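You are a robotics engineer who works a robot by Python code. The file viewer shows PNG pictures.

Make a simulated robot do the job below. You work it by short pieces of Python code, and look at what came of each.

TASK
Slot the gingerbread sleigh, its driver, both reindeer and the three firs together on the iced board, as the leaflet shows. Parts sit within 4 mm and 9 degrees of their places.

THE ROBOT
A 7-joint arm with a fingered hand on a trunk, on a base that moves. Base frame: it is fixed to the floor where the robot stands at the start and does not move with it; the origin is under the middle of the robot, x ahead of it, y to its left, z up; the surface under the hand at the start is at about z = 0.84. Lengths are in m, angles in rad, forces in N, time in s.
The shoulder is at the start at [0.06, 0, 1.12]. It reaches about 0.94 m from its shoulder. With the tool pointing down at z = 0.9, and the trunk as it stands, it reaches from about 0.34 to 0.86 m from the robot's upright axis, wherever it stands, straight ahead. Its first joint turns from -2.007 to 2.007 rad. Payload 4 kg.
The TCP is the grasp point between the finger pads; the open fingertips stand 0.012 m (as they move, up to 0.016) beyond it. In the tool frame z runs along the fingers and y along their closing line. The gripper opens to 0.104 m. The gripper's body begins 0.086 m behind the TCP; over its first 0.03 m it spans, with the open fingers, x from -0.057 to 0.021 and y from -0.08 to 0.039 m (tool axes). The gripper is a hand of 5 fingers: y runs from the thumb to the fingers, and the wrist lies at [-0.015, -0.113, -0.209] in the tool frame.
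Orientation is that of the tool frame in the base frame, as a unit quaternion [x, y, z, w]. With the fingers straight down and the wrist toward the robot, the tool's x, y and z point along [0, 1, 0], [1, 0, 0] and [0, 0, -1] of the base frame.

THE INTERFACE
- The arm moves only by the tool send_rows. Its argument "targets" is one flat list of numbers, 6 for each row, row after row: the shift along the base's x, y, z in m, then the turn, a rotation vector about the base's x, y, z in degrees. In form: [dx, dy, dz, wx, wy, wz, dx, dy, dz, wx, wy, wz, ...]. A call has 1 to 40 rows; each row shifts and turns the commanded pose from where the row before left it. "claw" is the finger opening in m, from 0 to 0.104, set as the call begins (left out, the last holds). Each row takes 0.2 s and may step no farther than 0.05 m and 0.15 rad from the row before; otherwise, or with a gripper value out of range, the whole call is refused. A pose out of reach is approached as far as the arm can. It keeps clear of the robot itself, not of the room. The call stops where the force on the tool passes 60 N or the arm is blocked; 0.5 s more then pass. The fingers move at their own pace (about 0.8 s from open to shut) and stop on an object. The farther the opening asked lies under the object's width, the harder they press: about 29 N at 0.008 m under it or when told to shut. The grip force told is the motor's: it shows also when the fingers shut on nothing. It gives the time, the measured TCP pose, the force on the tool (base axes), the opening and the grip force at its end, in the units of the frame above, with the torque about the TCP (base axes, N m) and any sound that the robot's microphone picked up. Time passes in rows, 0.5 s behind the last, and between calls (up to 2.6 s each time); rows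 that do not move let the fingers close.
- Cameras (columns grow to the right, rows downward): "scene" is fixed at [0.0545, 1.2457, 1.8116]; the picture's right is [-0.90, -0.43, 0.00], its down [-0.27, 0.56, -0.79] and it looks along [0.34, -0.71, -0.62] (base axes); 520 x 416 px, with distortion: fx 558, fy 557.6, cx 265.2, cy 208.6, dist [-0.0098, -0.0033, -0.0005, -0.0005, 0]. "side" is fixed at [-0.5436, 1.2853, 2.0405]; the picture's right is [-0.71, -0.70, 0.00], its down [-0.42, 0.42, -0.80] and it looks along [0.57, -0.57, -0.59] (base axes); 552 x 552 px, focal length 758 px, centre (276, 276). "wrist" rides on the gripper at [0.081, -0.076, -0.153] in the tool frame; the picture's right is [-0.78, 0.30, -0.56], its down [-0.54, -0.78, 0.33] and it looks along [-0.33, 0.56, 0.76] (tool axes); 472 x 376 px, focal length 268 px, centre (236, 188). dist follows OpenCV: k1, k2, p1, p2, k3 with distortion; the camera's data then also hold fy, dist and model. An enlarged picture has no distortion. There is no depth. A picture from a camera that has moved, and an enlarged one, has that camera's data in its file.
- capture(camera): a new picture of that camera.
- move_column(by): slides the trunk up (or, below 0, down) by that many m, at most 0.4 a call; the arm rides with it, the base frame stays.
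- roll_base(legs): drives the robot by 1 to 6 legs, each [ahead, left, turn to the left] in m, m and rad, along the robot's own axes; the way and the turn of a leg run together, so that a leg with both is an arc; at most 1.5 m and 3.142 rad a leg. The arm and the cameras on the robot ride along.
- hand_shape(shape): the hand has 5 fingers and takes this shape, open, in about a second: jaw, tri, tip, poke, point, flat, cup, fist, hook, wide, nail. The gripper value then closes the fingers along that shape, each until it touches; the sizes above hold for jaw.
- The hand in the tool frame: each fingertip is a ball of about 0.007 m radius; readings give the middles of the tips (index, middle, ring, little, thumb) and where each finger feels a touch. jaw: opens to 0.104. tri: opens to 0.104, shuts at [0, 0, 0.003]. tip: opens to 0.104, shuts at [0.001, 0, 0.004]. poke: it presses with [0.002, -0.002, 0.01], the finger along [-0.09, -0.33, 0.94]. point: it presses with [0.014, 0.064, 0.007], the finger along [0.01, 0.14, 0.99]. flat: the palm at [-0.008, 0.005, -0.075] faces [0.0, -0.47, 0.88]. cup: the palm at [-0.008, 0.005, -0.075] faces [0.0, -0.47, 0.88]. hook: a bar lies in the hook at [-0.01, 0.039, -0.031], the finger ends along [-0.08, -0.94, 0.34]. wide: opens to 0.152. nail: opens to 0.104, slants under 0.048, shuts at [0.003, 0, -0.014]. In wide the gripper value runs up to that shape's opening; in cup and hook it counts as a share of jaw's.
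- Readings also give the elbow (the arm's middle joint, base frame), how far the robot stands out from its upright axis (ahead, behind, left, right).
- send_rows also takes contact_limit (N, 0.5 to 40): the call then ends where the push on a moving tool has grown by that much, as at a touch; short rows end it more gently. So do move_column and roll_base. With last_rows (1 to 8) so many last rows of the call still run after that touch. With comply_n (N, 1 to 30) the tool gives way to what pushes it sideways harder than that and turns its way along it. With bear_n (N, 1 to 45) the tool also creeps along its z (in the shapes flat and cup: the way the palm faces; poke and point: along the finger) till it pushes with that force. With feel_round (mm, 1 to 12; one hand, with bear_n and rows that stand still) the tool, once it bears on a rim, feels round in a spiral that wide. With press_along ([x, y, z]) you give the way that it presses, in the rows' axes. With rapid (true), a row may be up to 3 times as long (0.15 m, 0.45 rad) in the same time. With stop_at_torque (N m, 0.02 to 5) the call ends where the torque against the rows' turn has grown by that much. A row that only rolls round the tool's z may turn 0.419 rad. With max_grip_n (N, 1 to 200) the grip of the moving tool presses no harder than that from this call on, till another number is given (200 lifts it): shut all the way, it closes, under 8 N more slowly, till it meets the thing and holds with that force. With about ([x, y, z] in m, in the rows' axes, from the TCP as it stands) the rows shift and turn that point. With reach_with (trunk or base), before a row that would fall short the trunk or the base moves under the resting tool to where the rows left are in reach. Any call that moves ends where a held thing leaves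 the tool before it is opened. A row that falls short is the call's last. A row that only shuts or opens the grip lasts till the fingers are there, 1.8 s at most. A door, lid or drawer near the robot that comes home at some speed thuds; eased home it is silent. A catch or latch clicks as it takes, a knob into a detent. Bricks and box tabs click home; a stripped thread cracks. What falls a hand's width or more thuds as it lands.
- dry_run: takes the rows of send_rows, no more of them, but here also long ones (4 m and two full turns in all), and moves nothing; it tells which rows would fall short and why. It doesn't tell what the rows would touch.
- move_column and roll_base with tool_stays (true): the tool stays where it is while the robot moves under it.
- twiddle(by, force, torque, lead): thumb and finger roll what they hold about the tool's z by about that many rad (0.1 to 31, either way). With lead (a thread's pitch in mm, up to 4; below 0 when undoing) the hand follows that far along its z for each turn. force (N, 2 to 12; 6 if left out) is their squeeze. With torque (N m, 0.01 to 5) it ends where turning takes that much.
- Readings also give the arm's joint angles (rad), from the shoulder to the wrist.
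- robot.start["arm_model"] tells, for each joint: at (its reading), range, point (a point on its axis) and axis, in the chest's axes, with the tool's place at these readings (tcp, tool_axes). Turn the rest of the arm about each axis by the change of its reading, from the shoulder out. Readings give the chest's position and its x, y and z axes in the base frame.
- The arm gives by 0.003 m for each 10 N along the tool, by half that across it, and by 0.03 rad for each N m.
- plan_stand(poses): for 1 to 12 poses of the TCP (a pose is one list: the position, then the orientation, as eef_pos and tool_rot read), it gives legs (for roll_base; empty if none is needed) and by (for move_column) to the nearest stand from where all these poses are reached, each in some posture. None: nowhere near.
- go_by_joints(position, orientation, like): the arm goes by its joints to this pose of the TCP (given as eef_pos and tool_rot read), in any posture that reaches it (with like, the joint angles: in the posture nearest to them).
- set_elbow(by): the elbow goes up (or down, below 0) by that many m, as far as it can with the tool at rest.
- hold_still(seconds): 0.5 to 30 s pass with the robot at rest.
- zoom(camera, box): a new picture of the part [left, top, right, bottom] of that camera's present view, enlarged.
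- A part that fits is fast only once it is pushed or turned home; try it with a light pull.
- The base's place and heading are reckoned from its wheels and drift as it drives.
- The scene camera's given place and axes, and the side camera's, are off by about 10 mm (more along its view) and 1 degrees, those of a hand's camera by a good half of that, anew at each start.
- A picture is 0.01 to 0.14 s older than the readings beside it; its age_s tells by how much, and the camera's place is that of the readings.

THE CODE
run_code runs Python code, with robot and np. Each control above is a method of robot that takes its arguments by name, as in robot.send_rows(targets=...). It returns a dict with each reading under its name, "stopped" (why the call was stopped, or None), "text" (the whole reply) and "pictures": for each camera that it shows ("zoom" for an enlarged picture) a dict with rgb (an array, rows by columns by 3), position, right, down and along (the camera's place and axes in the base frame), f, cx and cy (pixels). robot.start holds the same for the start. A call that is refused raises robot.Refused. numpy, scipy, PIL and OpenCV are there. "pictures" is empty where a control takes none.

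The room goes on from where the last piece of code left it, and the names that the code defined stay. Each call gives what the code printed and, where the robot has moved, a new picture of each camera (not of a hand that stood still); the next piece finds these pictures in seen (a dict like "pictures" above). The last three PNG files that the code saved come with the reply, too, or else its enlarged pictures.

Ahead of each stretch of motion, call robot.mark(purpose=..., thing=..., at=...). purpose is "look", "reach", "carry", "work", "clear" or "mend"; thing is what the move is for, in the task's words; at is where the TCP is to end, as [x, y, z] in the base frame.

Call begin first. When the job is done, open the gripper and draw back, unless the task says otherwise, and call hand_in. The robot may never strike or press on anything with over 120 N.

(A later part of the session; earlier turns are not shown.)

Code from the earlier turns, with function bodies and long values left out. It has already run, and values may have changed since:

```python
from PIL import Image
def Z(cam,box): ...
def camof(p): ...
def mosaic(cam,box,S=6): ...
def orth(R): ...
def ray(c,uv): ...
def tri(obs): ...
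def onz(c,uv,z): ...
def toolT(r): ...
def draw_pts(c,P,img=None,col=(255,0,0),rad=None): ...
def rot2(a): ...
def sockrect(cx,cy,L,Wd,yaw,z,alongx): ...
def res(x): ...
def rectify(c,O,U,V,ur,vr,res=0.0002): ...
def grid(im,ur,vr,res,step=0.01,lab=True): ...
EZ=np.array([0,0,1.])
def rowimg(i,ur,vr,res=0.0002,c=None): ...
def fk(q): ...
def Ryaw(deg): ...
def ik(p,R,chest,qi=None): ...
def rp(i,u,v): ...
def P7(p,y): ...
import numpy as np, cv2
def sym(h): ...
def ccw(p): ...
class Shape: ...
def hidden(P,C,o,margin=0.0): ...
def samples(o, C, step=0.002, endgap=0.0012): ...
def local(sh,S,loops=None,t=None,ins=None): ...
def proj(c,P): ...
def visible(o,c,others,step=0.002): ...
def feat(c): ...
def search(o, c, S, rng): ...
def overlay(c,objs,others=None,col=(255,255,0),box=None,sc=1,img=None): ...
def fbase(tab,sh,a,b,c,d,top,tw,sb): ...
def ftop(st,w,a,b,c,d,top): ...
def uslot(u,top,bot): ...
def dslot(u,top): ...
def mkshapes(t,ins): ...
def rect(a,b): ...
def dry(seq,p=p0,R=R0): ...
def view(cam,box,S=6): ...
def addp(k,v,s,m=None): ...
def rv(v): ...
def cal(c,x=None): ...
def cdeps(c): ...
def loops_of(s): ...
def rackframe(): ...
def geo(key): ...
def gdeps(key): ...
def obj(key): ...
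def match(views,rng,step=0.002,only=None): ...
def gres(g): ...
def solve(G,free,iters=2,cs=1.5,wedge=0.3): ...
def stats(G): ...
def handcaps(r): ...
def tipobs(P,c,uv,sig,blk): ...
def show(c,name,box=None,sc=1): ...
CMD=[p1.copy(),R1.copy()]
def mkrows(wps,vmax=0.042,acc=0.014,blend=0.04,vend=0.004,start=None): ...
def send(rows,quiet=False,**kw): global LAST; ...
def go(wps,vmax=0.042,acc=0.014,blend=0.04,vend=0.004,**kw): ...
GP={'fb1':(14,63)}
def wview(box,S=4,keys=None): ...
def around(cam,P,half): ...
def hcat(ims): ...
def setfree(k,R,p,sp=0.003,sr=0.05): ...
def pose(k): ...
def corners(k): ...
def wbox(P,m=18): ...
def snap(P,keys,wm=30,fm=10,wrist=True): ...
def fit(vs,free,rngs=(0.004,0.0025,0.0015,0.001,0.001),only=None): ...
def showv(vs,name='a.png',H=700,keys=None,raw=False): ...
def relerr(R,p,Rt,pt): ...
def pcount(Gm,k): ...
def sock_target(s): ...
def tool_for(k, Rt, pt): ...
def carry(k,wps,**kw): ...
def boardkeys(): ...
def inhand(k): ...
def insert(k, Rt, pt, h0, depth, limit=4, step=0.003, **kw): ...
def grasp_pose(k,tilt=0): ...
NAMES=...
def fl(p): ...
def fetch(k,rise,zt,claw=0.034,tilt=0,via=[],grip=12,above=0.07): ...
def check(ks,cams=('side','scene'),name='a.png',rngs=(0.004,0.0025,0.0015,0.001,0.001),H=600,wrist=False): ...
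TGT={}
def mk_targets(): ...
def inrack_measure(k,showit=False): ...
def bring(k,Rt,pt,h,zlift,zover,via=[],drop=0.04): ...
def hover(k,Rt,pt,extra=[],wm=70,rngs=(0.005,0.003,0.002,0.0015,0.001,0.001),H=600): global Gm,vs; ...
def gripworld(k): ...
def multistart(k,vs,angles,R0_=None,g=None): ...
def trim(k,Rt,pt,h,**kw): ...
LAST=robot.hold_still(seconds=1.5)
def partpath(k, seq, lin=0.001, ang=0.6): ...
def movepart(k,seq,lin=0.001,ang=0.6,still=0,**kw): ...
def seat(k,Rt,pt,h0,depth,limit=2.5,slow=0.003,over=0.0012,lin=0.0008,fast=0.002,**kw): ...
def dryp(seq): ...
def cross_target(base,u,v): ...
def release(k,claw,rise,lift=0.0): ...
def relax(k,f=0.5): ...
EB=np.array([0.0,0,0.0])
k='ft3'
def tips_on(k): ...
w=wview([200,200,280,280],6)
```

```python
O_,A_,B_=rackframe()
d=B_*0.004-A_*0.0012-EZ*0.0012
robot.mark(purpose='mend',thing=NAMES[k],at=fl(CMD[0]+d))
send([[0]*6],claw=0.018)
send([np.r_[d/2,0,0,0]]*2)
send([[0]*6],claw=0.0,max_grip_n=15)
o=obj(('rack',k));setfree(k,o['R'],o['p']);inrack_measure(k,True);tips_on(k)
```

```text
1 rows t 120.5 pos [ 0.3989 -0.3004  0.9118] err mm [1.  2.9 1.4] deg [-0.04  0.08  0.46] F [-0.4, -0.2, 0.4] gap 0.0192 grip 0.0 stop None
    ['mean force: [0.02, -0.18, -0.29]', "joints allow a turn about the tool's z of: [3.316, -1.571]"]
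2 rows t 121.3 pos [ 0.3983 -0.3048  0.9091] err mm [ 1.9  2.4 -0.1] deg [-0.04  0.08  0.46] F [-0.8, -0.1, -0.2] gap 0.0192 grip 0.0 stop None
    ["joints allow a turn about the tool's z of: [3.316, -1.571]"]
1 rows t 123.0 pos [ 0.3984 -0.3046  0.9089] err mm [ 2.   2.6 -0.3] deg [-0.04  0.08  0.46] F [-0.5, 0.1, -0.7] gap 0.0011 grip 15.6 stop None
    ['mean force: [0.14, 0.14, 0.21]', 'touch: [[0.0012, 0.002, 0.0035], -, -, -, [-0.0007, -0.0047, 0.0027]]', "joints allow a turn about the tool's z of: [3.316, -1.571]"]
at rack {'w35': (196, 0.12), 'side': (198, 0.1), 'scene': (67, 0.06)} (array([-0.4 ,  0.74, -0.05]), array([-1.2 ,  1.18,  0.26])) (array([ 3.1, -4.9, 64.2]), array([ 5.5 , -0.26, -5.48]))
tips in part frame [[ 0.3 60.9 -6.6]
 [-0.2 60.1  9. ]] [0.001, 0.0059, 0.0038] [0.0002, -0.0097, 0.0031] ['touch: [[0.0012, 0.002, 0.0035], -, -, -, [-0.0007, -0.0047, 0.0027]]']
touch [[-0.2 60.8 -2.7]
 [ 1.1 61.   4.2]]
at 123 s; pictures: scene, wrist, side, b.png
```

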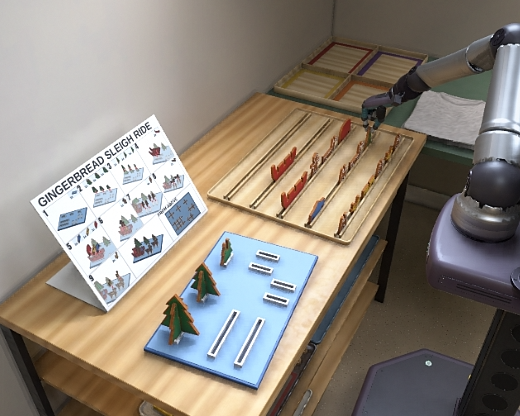

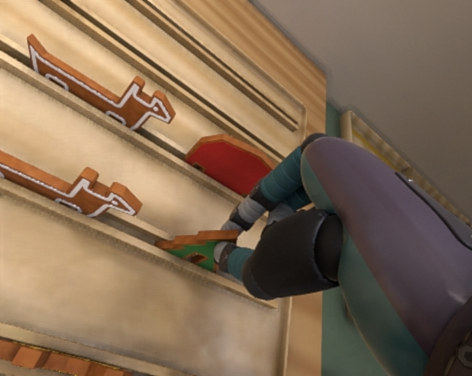

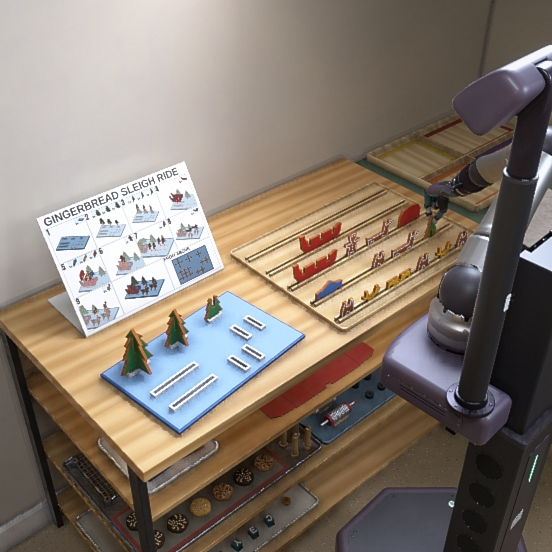

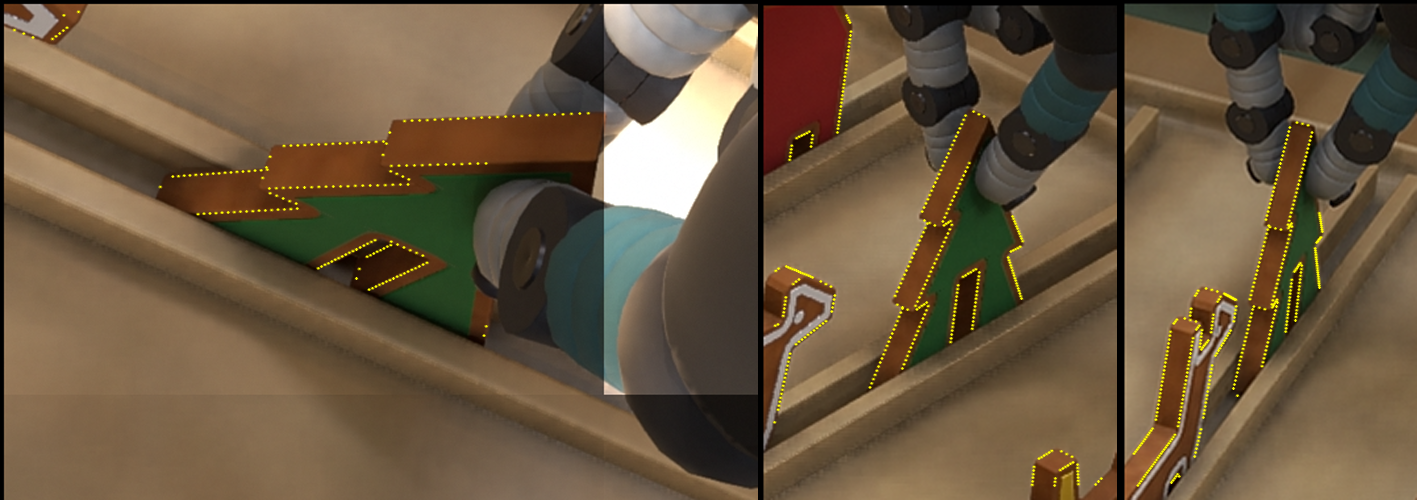

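```python
def bring(k,Rt,pt,h,zlift,zover,via=[],drop=0.04,tail=3):
    e=toolT(LAST)[0]-CMD[0]
    R,p=pose(k);setfree(k,R,p-e)
    tp,tR=tool_for(k,Rt,pt+[0,0,h]);tp=tp-EB
    robot.mark(purpose='carry',thing=NAMES[k],at=fl(tp-[0,0,h+0.01]))
    w=[(CMD[0]+[0,0,zlift],CMD[1],min(0.05,zlift-0.03))]+via+[(tp+[0,0,zover],tR,min(drop,zover-0.012)),(tp+[0,0,0.0012*tail],tR)]
    rows=np.vstack([mkrows(w),[[0,0,-0.0012,0,0,0]]*tail]);R,p=pose(k);c0=[CMD[0].copy(),CMD[1].copy()]
    r=send(rows);D=CMD[1]@c0[1].T;setfree(k,D@R,toolT(r)[0]+D@(p-c0[0]));return r
GP['ft3']=(0,61);EB=np.array([0.001,0.001,-0.0005])
Rt,pt=cross_target('fb3',0,66.5)
bring(k,Rt,pt,0.005,0.115,0.028)
hover(k,Rt,pt,extra=['fb3'],rngs=(0.007,0.005,0.003,0.002,0.001,0.001));print(LAST['joint angles'],LAST['elbow'])
```

```text
26 rows t 129.3 pos [0.5587 0.3725 0.9893] err mm [1.7 0.7 0.1] deg [-0.11 -0.18  0.09] F [0.4, -0.1, 0.5] gap 0.0009 grip 15.1 stop None
    ['touch: [[0.0008, 0.0017, 0.0043], -, -, -, [0.0004, -0.0051, 0.0031]]', "joints allow a turn about the tool's z of: [3.665, -1.222]"]
ft3 {'w36': (254, 0.11), 'side': (346, 0.11), 'scene': (348, 0.13)} ERR (array([-1.33,  6.12,  1.37]), array([-0.47, -0.56, -0.02])) sd [0.05 0.06 0.07 0.07 0.08 0.1 ] view [ 0.5 -0.7 -0.5 -3.3 -2.5 -1.3] inhand (array([ 0.4, -6.9, 63.1]), array([ 5.97, -0.29, -4.92]))
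    fb3 {'w36': (155, 0.07), 'side': (302, 0.16), 'scene': (222, 0.11)} (array([-0.29, -0.05, -0.49]), array([ 0.27, -0.39,  0.07]))
[0.344, 0.995, 0.869, 1.262, 0.037, 0.92, -1.384] [0.2857, 0.0695, 1.3112]
at 129 s; pictures: scene, wrist, side, a.png
```

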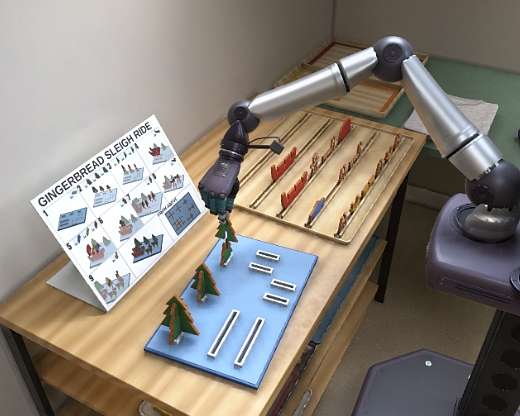

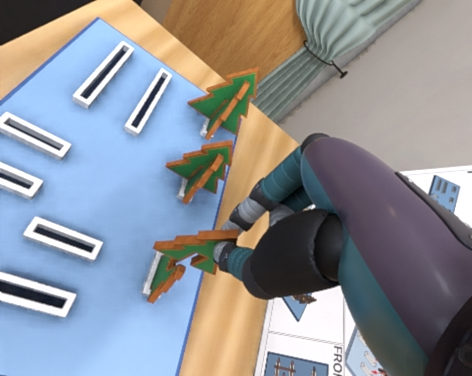

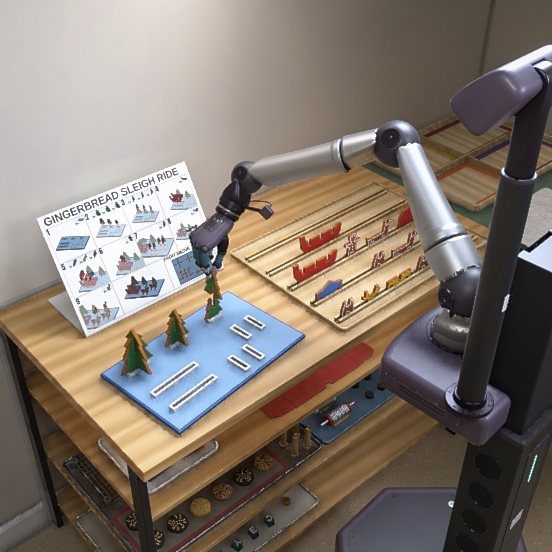

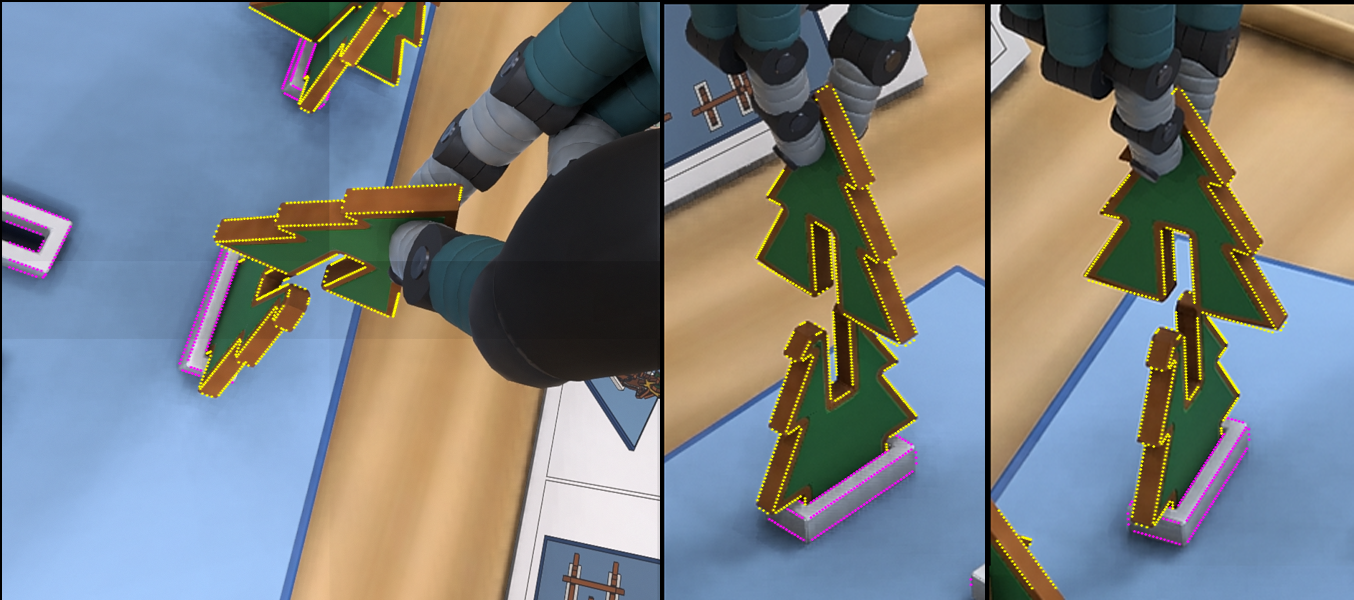

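```python
Rt,pt=cross_target('fb3',0,66.5);Rc_,pc_=cross_target('fb3',0,38.7)
movepart(k,[(Rt,pt+[0,0,0.0015],0.0017),(Rt,pt-[0,0,0.004],0.003),(Rc_,pc_+[0,0,0.007],0.0045),(Rc_,pc_+[0,0,0.003],0.002)],ang=0.8,contact_limit=3)
hover(k,Rc_,pc_,extra=['fb3'])
```

```text
11 rows t 131.9 pos [0.5598 0.3761 0.9607] err mm [1.6 3.2 2.2] deg [-0.11  0.25  0.14] F [0.1, 0.3, 0.2] gap 0.0009 grip 15.4 stop None
    ['touch: [[0.0015, 0.0021, 0.0039], -, -, -, [-0.001, -0.0048, 0.003]]', "joints allow a turn about the tool's z of: [3.84, -1.396]"]
ft3 {'w37': (234, 0.1), 'side': (293, 0.12), 'scene': (310, 0.14)} ERR (array([-0.04,  3.28, -0.61]), array([-0.1 , -0.07, -0.26])) sd [0.05 0.06 0.07 0.08 0.08 0.12] view [ 1.3 -1.  -0.6 -2.6 -0.8 -1.2] inhand (array([ 0.5, -6.3, 62.9]), array([ 6.08, -0.03, -4.83]))
    fb3 {'w37': (159, 0.06), 'side': (175, 0.19), 'scene': (126, 0.09)} (array([-0.25,  0.01, -0.34]), array([ 0.11, -0.67,  0.2 ]))
at 132 s; pictures: scene, wrist, side, a.png
```

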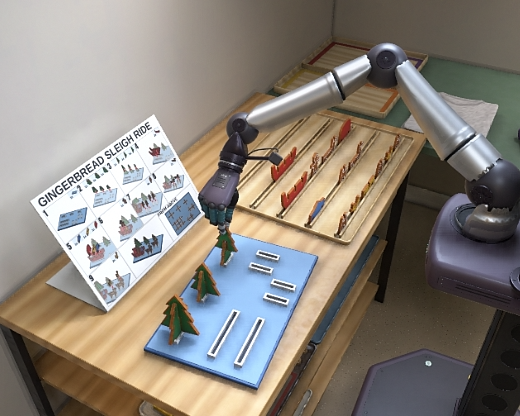

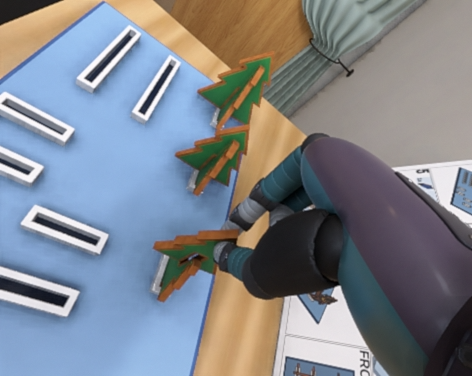

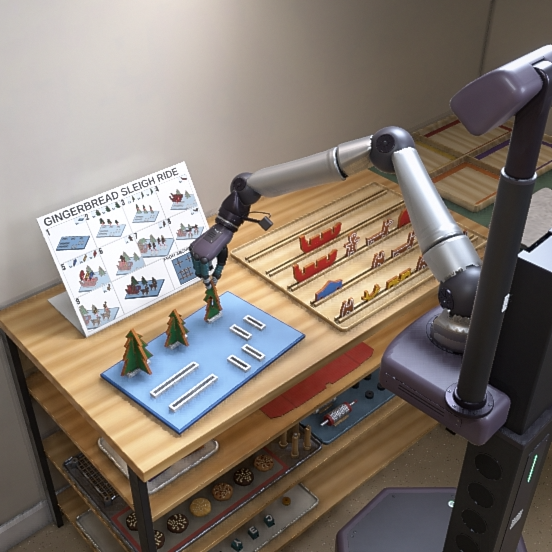

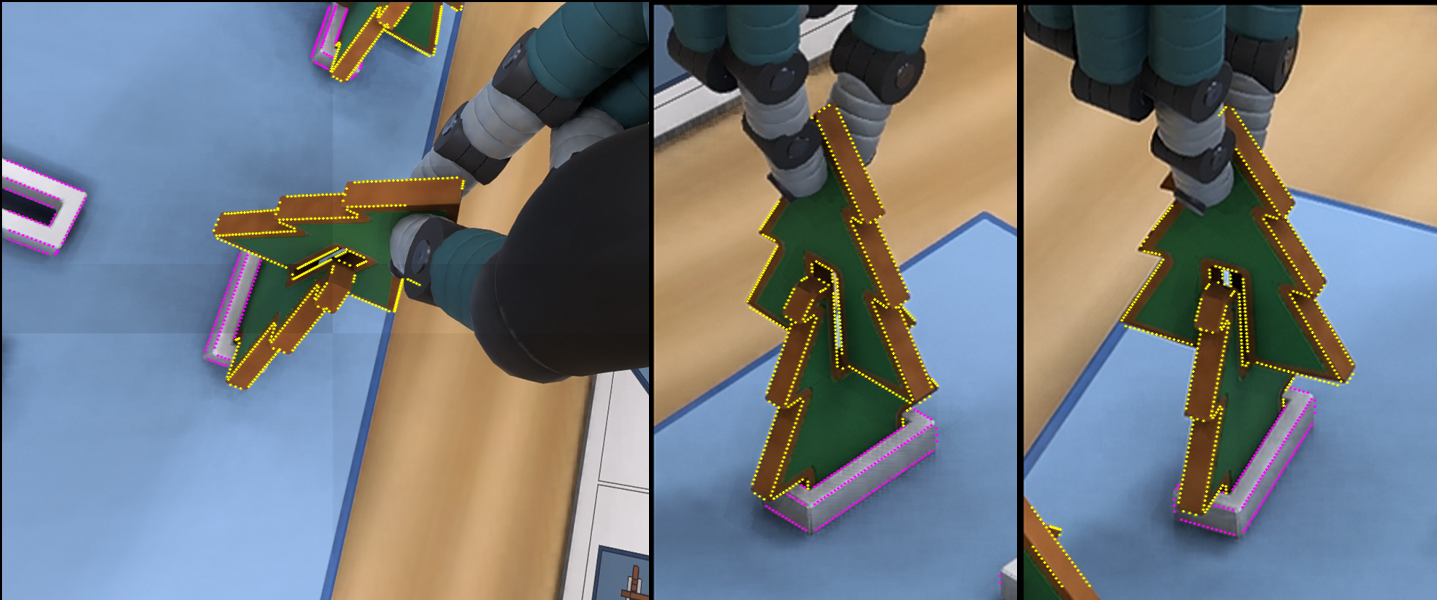

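```python
Rc_,pc_=cross_target('fb3',0,38.7);Rs_,ps_=cross_target('fb3',0,11)
movepart(k,[(Rc_,pc_+[0,0,0.0018],0.0009),(Rc_,pc_-[0,0,0.003],0.0012),(Rs_,ps_+[0,0,0.010],0.004),(Rs_,ps_+[0,0,0.0067],0.0019)],contact_limit=3)
hover(k,Rs_,ps_,extra=['fb3'])
```

```text
12 rows t 134.9 pos [0.5607 0.3743 0.9346] err mm [2.7 2.2 0.4] deg [0.01 0.04 0.32] F [0.2, -0.4, 0.2] gap 0.0008 grip 15.0 stop None
    ['touch: [[0.0008, 0.002, 0.0035], -, -, -, [0.0004, -0.0054, 0.0024]]', "joints allow a turn about the tool's z of: [3.84, -1.396]"]
ft3 {'w38': (205, 0.09), 'side': (240, 0.14), 'scene': (280, 0.11)} ERR (array([-0.53,  6.09, -0.54]), array([ 0.4 , -2.02, -0.35])) sd [0.05 0.07 0.07 0.08 0.08 0.15] view [ 0.4 -0.8 -1.  -1.4 -0.7 -1.1] inhand (array([ 1.1, -5.8, 63.6]), array([ 5.69,  0.22, -2.79]))
    fb3 {'w38': (170, 0.06), 'side': (225, 0.18), 'scene': (111, 0.12)} (array([-0.5 , -0.03, -0.07]), array([ 0.54, -0.94, -0.22]))
at 135 s; pictures: scene, wrist, side, a.png
```

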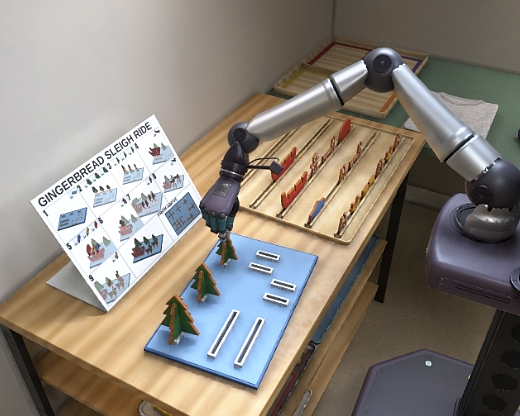

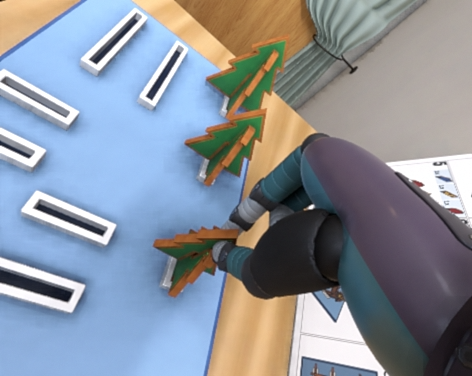

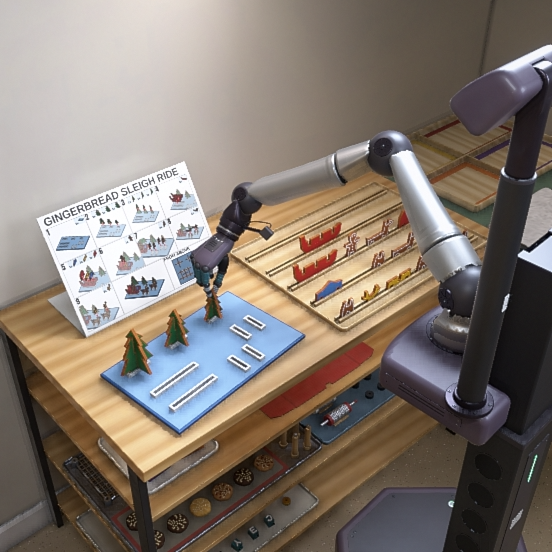

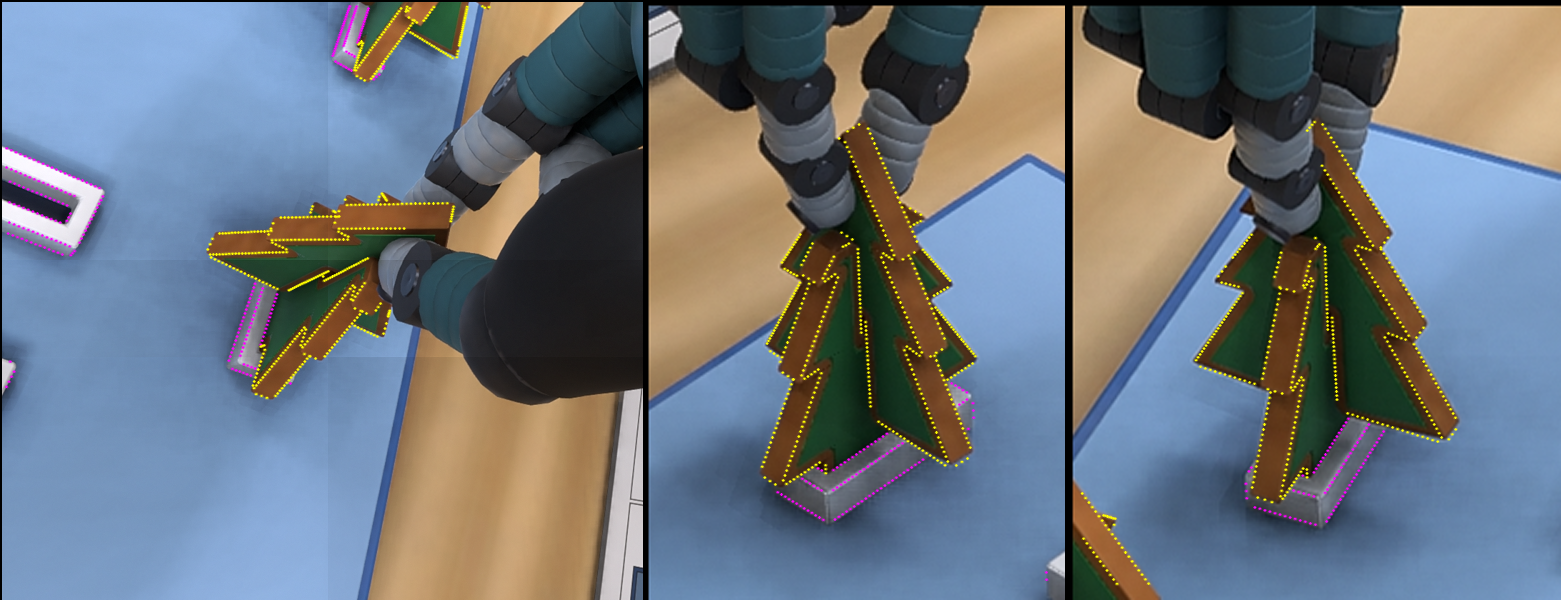

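```python
release('ft3',0.03,0.03)
setfree('ft3',*TGT['ft3'])
check(['ft3','fb3'],wrist=True);
GP.update(sideA=(-2,24.5),sideB=(-2,24.5))
for j,s in (('sideB','S1'),('sideA','S2')):
    R_,p_=sock_target(s);TGT[j]=(R_,p_-[0,0,0.009])
GRK=np.array([0.0,-0.0003,0.003])
k='sideB';fetch(k,0.03,0.985,claw=0.03,grip=15,above=0.06)
inrack_measure(k,True);tips_on(k)
```

```text
1 rows t 136.5 pos [0.5608 0.374  0.9347] err mm [2.8 1.9 0.5] deg [0.01 0.04 0.32] F [0.2, -0.6, -0.5] gap 0.03 grip 0.0 stop None
    ['mean force: [-0.08, -0.02, -0.11]', "joints allow a turn about the tool's z of: [3.84, -1.396]"]
ft3 {'w39': (215, 0.09), 'side': (248, 0.12), 'scene': (295, 0.13)} (array([-0.18,  0.38, -0.16]), array([-0.11, -2.52,  0.15]))
fb3 {'w39': (186, 0.05), 'side': (230, 0.19), 'scene': (100, 0.09)} (array([-0.24,  0.04,  0.27]), array([0.11, 0.34, 0.05]))
20 rows t 141.1 pos [0.5061 0.0649 0.872 ] err mm [0.8 0.8 0.4] deg [ 0.27 -0.1   0.47] F [0.2, -0.2, 0.3] gap 0.0299 grip 0.0 stop None
    ["joints allow a turn about the tool's z of: [6.109, -3.665]"]
1 rows t 143.1 pos [0.5063 0.0647 0.8719] err mm [1.  0.6 0.3] deg [ 0.28 -0.1   0.39] F [1.1, -0.4, 0.1] gap 0.0027 grip 15.3 stop None
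    ['mean force: [-0.06, 0.09, 0.19]', 'touch: [[0.0007, 0.0019, 0.0044], -, -, -, [-0.0002, -0.0047, 0.003]]', "joints allow a turn about the tool's z of: [6.109, -3.665]"]
at rack {'w40': (258, 0.06), 'side': (394, 0.1), 'scene': (263, 0.12)} (array([-0.17,  0.78,  0.1 ]), array([-0.37,  0.42, -0.28])) (array([-1.9, -2. , 26.6]), array([ 4.66,  0.28, -4.71]))
tips in part frame [[-4.6 23.3 -7.5]
 [-3.9 24.5  9.3]] [0.0024, 0.006, 0.0043] [0.0005, -0.0105, 0.0017] ['touch: [[0.0007, 0.0019, 0.0044], -, -, -, [-0.0002, -0.0047, 0.003]]']
touch [[-3.2 22.8 -3.3]
 [-2.8 23.7  3.5]]
at 143 s; pictures: scene, wrist, side, a.png, b.png
```

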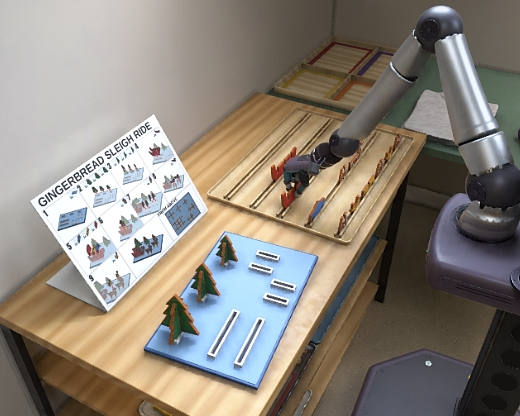

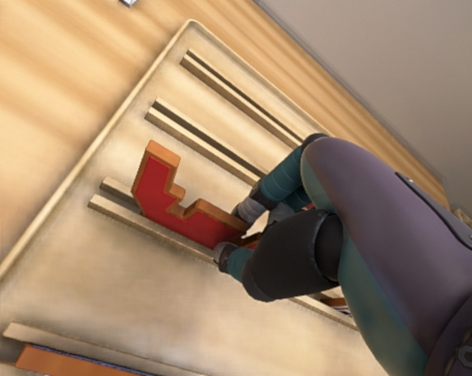

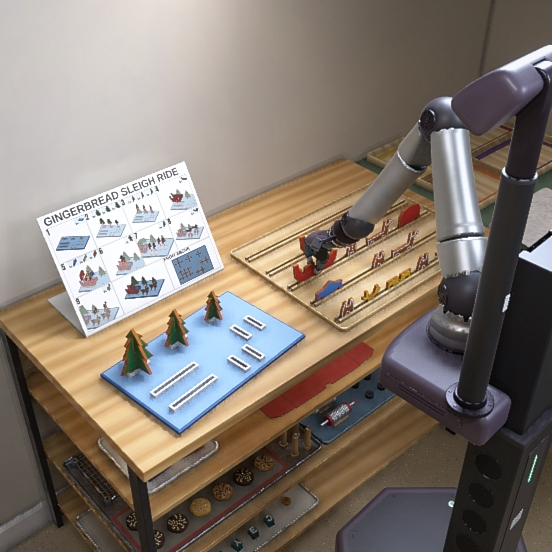

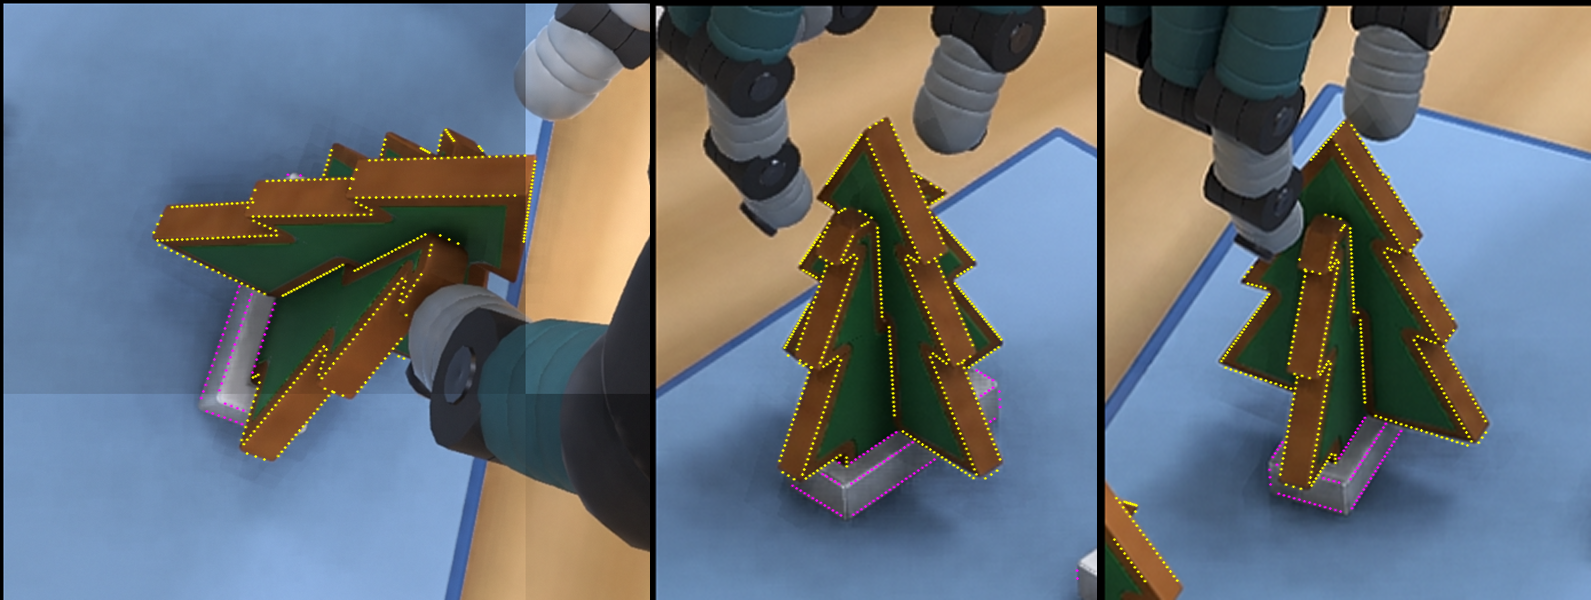

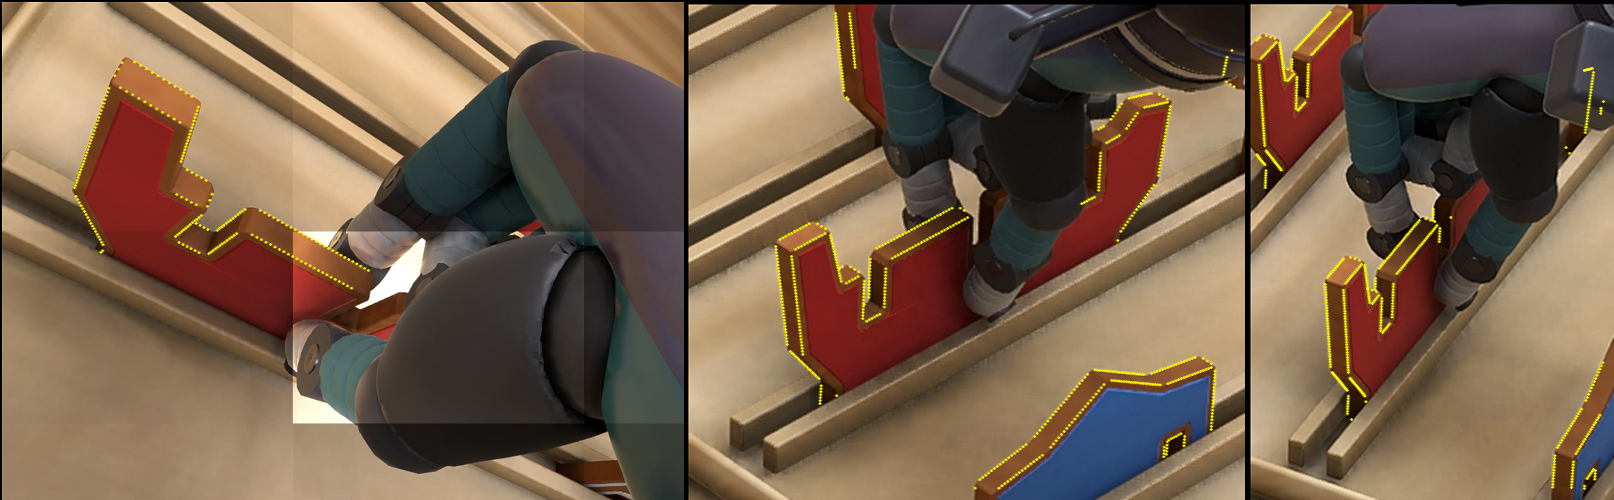

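```python
Rt,pt=sock_target('S1');TILT=rv([0,0,np.radians(1.8)])
EB=np.array([0.0005,0.0,0.0005])
bring(k,Rt@TILT,pt,0.008,0.075,0.04,via=[(np.array([0.462,0.27,0.955]),CMD[1],0.1)])
hover(k,Rt,pt,wm=60);print(LAST['joint angles'],LAST['elbow'])
```

```text
21 rows t 147.8 pos [0.4561 0.5833 0.8971] err mm [0.5 2.7 0.3] deg [ 0.23 -0.15  0.21] F [0.9, -0.9, -0.1] gap 0.0021 grip 15.4 stop None
    ['touch: [[0.0006, 0.0018, 0.0037], -, -, -, [0.0016, -0.0056, 0.0034]]', "joints allow a turn about the tool's z of: [1.745, -0.873]"]
sideB {'w41': (336, 0.09), 'side': (545, 0.08), 'scene': (353, 0.13)} ERR (array([-3.88,  7.12, -0.69]), array([-0.98, -3.95,  1.76])) sd [0.06 0.06 0.08 0.05 0.05 0.04] view [-1.   1.  -0.7  0.7  0.   1.5] inhand (array([ 1.3, -2.1, 27.2]), array([ 5.71,  0.11, -0.79]))
[-0.862, 0.871, 0.077, 1.492, 1.937, -0.686, -1.288] [0.1844, 0.3712, 1.3472]
at 148 s; pictures: scene, wrist, side, a.png
```

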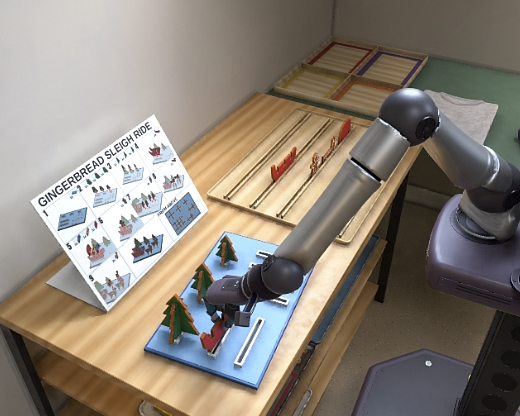

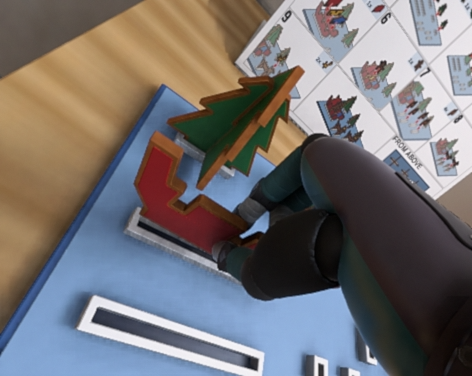

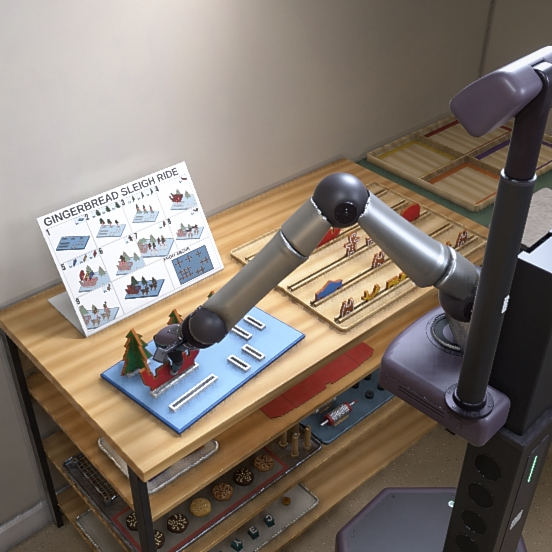

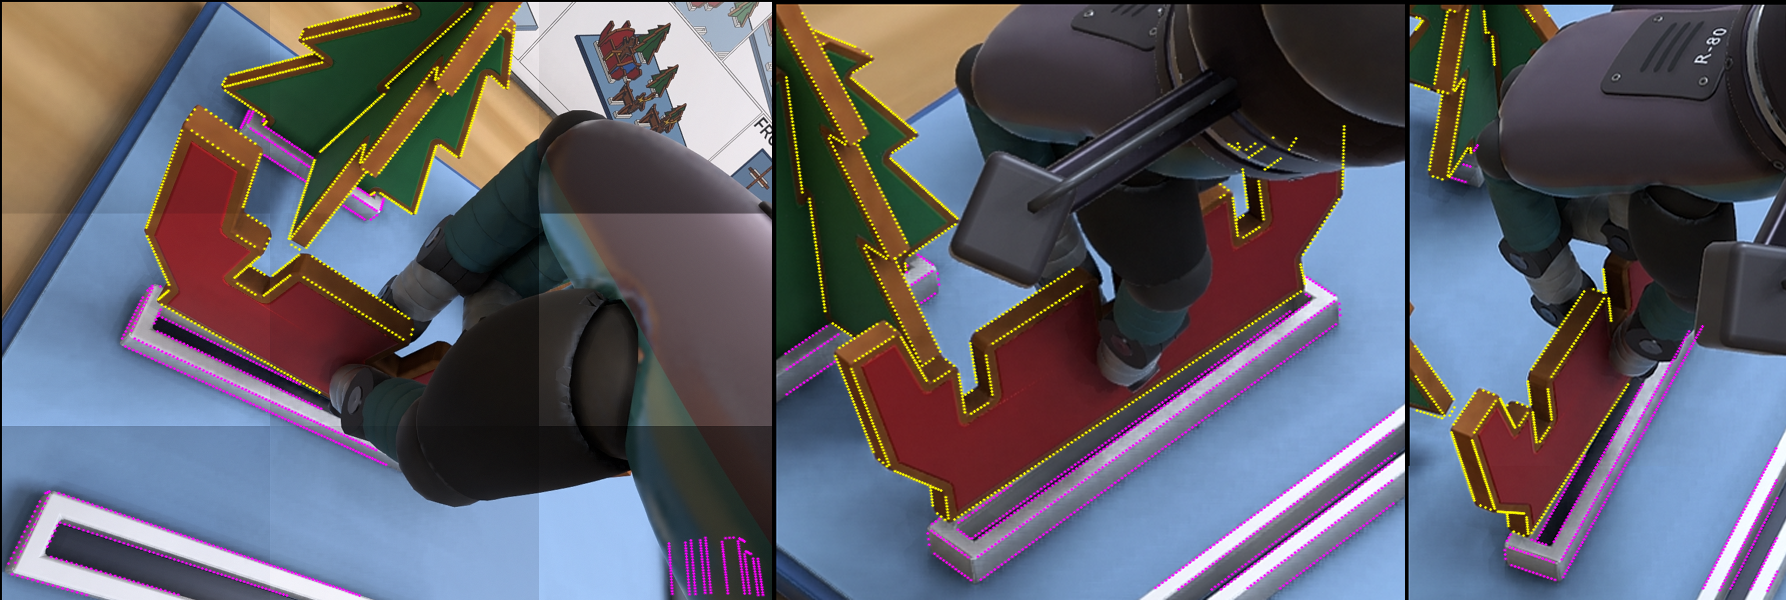

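```python
movepart(k,[(Rt@TILT,pt+[0,0,0.005]),(Rt@TILT,pt+[0,0,0.0035])],lin=0.001,ang=0.8)
hover(k,Rt,pt,wm=60)
def ends(k,Rt,pt,L,v=0):
    R,p=pose(k);print('ends',np.round((np.array([[-L,v,0],[L,v,0]])/1000@R.T+p-pt)@Rt*1000,2).tolist())
ends(k,Rt,pt,60)
```

```text
8 rows t 149.6 pos [0.4563 0.5784 0.8918] err mm [ 1.6  1.7 -1.3] deg [-0.21  0.1   0.21] F [0.3, -0.6, -1.1] gap 0.0021 grip 14.9 stop None
    ['touch: [[0.001, 0.0022, 0.0039], -, -, -, [0.0015, -0.0044, 0.0033]]', "joints allow a turn about the tool's z of: [1.92, -0.698]"]
sideB {'w42': (331, 0.11), 'side': (475, 0.1), 'scene': (410, 0.14)} ERR (array([ 1.28,  3.78, -1.22]), array([-0.48,  1.78,  2.6 ])) sd [0.06 0.07 0.09 0.05 0.05 0.04] view [ 0.5  0.3 -1.2  1.1 -1.4  2. ] inhand (array([ 0. , -0.9, 27.1]), array([ 6.16, -0.6 , -2.61]))
ends [[-58.63, 1.07, 0.65], [61.18, 6.49, -3.1]]
at 150 s; pictures: scene, wrist, side, a.png
```

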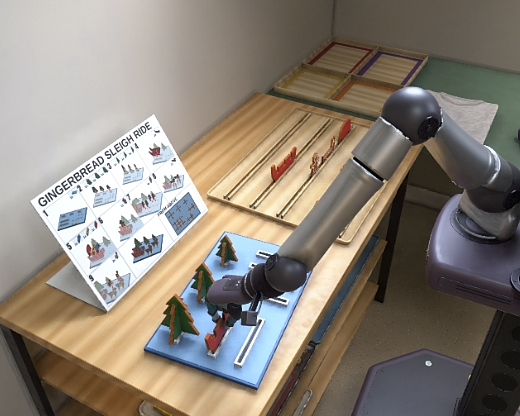

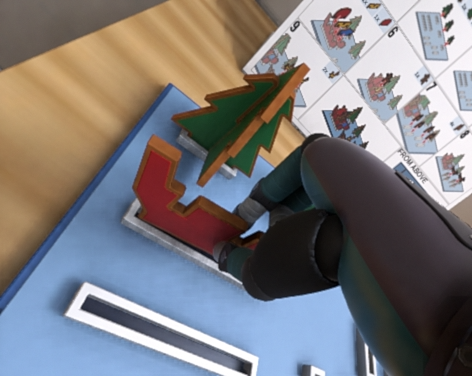

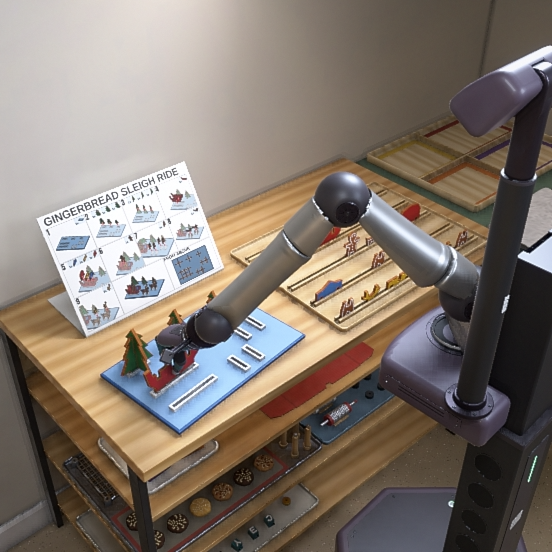

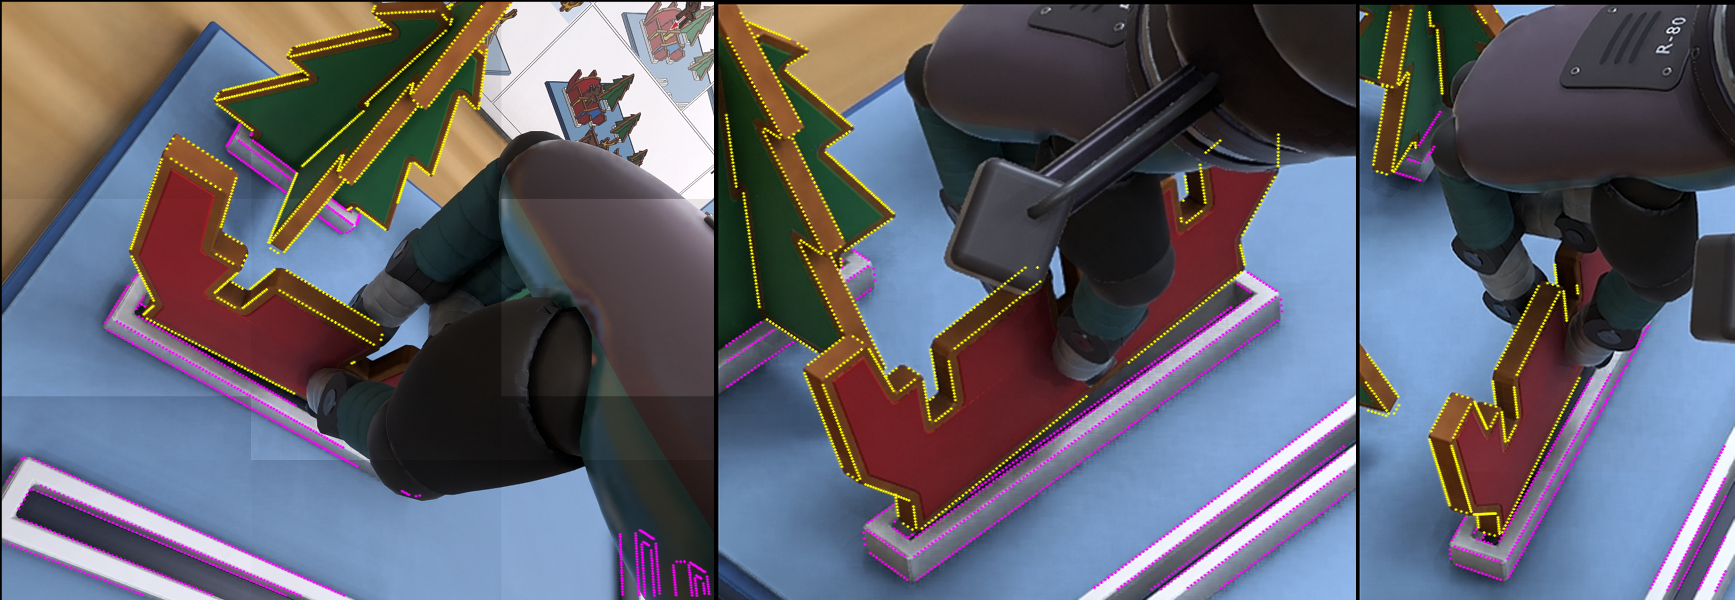

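```python
hover(k,Rt,pt,wm=60);ends(k,Rt,pt,60);print(robot.capture(camera='wrist')['text'][:200])
```

```text
sideB {'w43': (331, 0.11), 'side': (471, 0.1), 'scene': (405, 0.14)} ERR (array([ 1.26,  3.8 , -1.21]), array([-0.46,  1.77,  2.6 ])) sd [0.06 0.07 0.09 0.06 0.05 0.04] view [ 0.4  0.3 -1.3  0.9 -1.5  1.9] inhand (array([ 0. , -0.9, 27.1]), array([ 6.13, -0.6 , -2.61]))
ends [[-58.65, 1.09, 0.65], [61.17, 6.52, -3.08]]
taken
at 150 s; pictures: a.png
```

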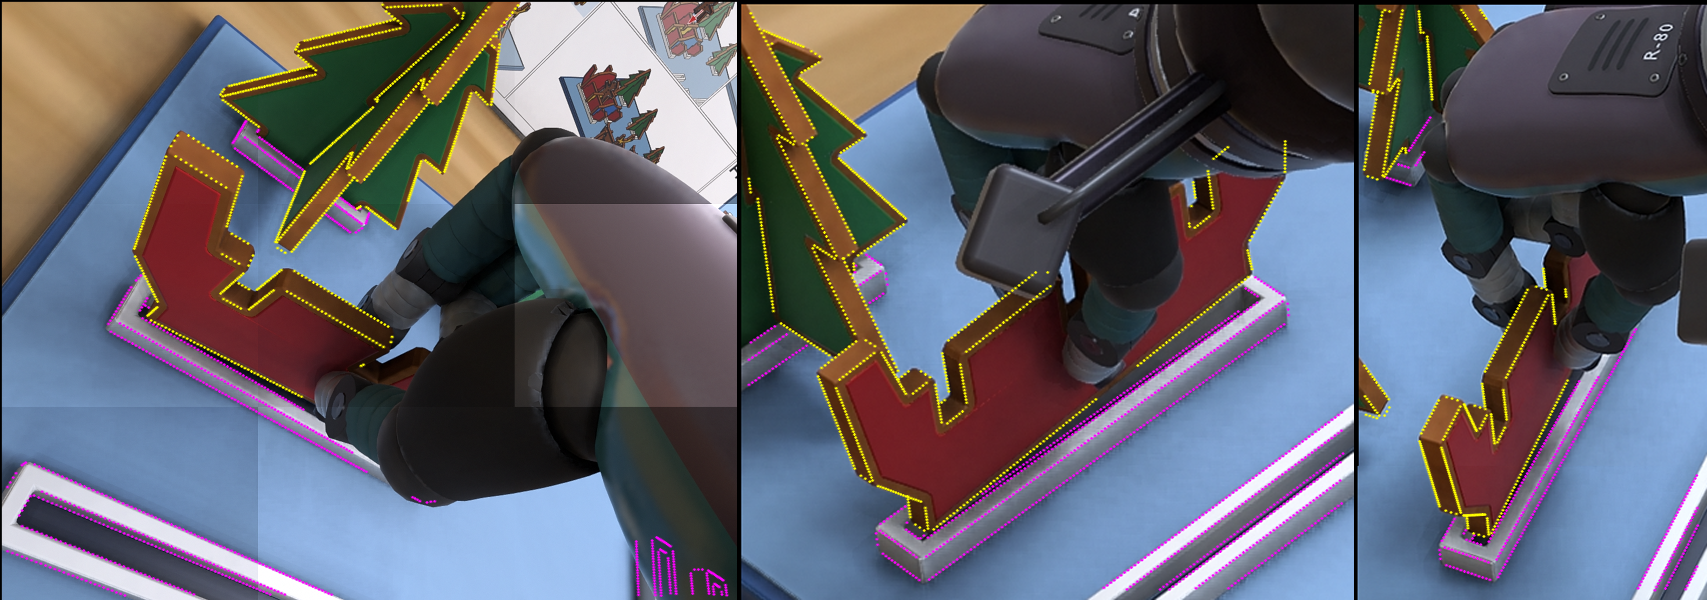

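```python
TILT=rv([0,0,np.radians(2.6)]);uo=Rt[:,0]*0.0004
movepart(k,[(Rt@TILT,pt+uo+[0,0,0.004]),(Rt@TILT,pt+uo+[0,0,0.0003])],lin=0.0008,ang=0.45,contact_limit=2)
hover(k,Rt,pt,wm=60);ends(k,Rt,pt,60)
```

```text
10 rows t 152.0 pos [0.4546 0.5795 0.8895] err mm [ 1.4  2.  -0.1] deg [-0.06  0.33  0.36] F [-0.3, 0.0, 1.5] gap 0.0024 grip 14.9 stop None
    ['touch: [[0.0015, 0.0026, 0.0027], -, -, -, [0.0001, -0.0051, 0.0026]]', "joints allow a turn about the tool's z of: [1.92, -3.316]"]
sideB {'w44': (100, 0.4), 'side': (61, 0.37), 'scene': (68, 0.48)} ERR (array([ 2.16, -2.79,  1.99]), array([-2.08,  1.57,  1.75])) sd [0.19 0.24 0.22 0.22 0.22 0.16] view [-1.2  0.4 -0.3 -0.4  2.6  1.6] inhand (array([-1.7, -3.1, 30. ]), array([ 8.21,  0.29, -4.17]))
ends [[-57.79, -4.59, 3.67], [62.11, -1.0, 0.31]]
at 152 s; pictures: scene, wrist, side, a.png
```

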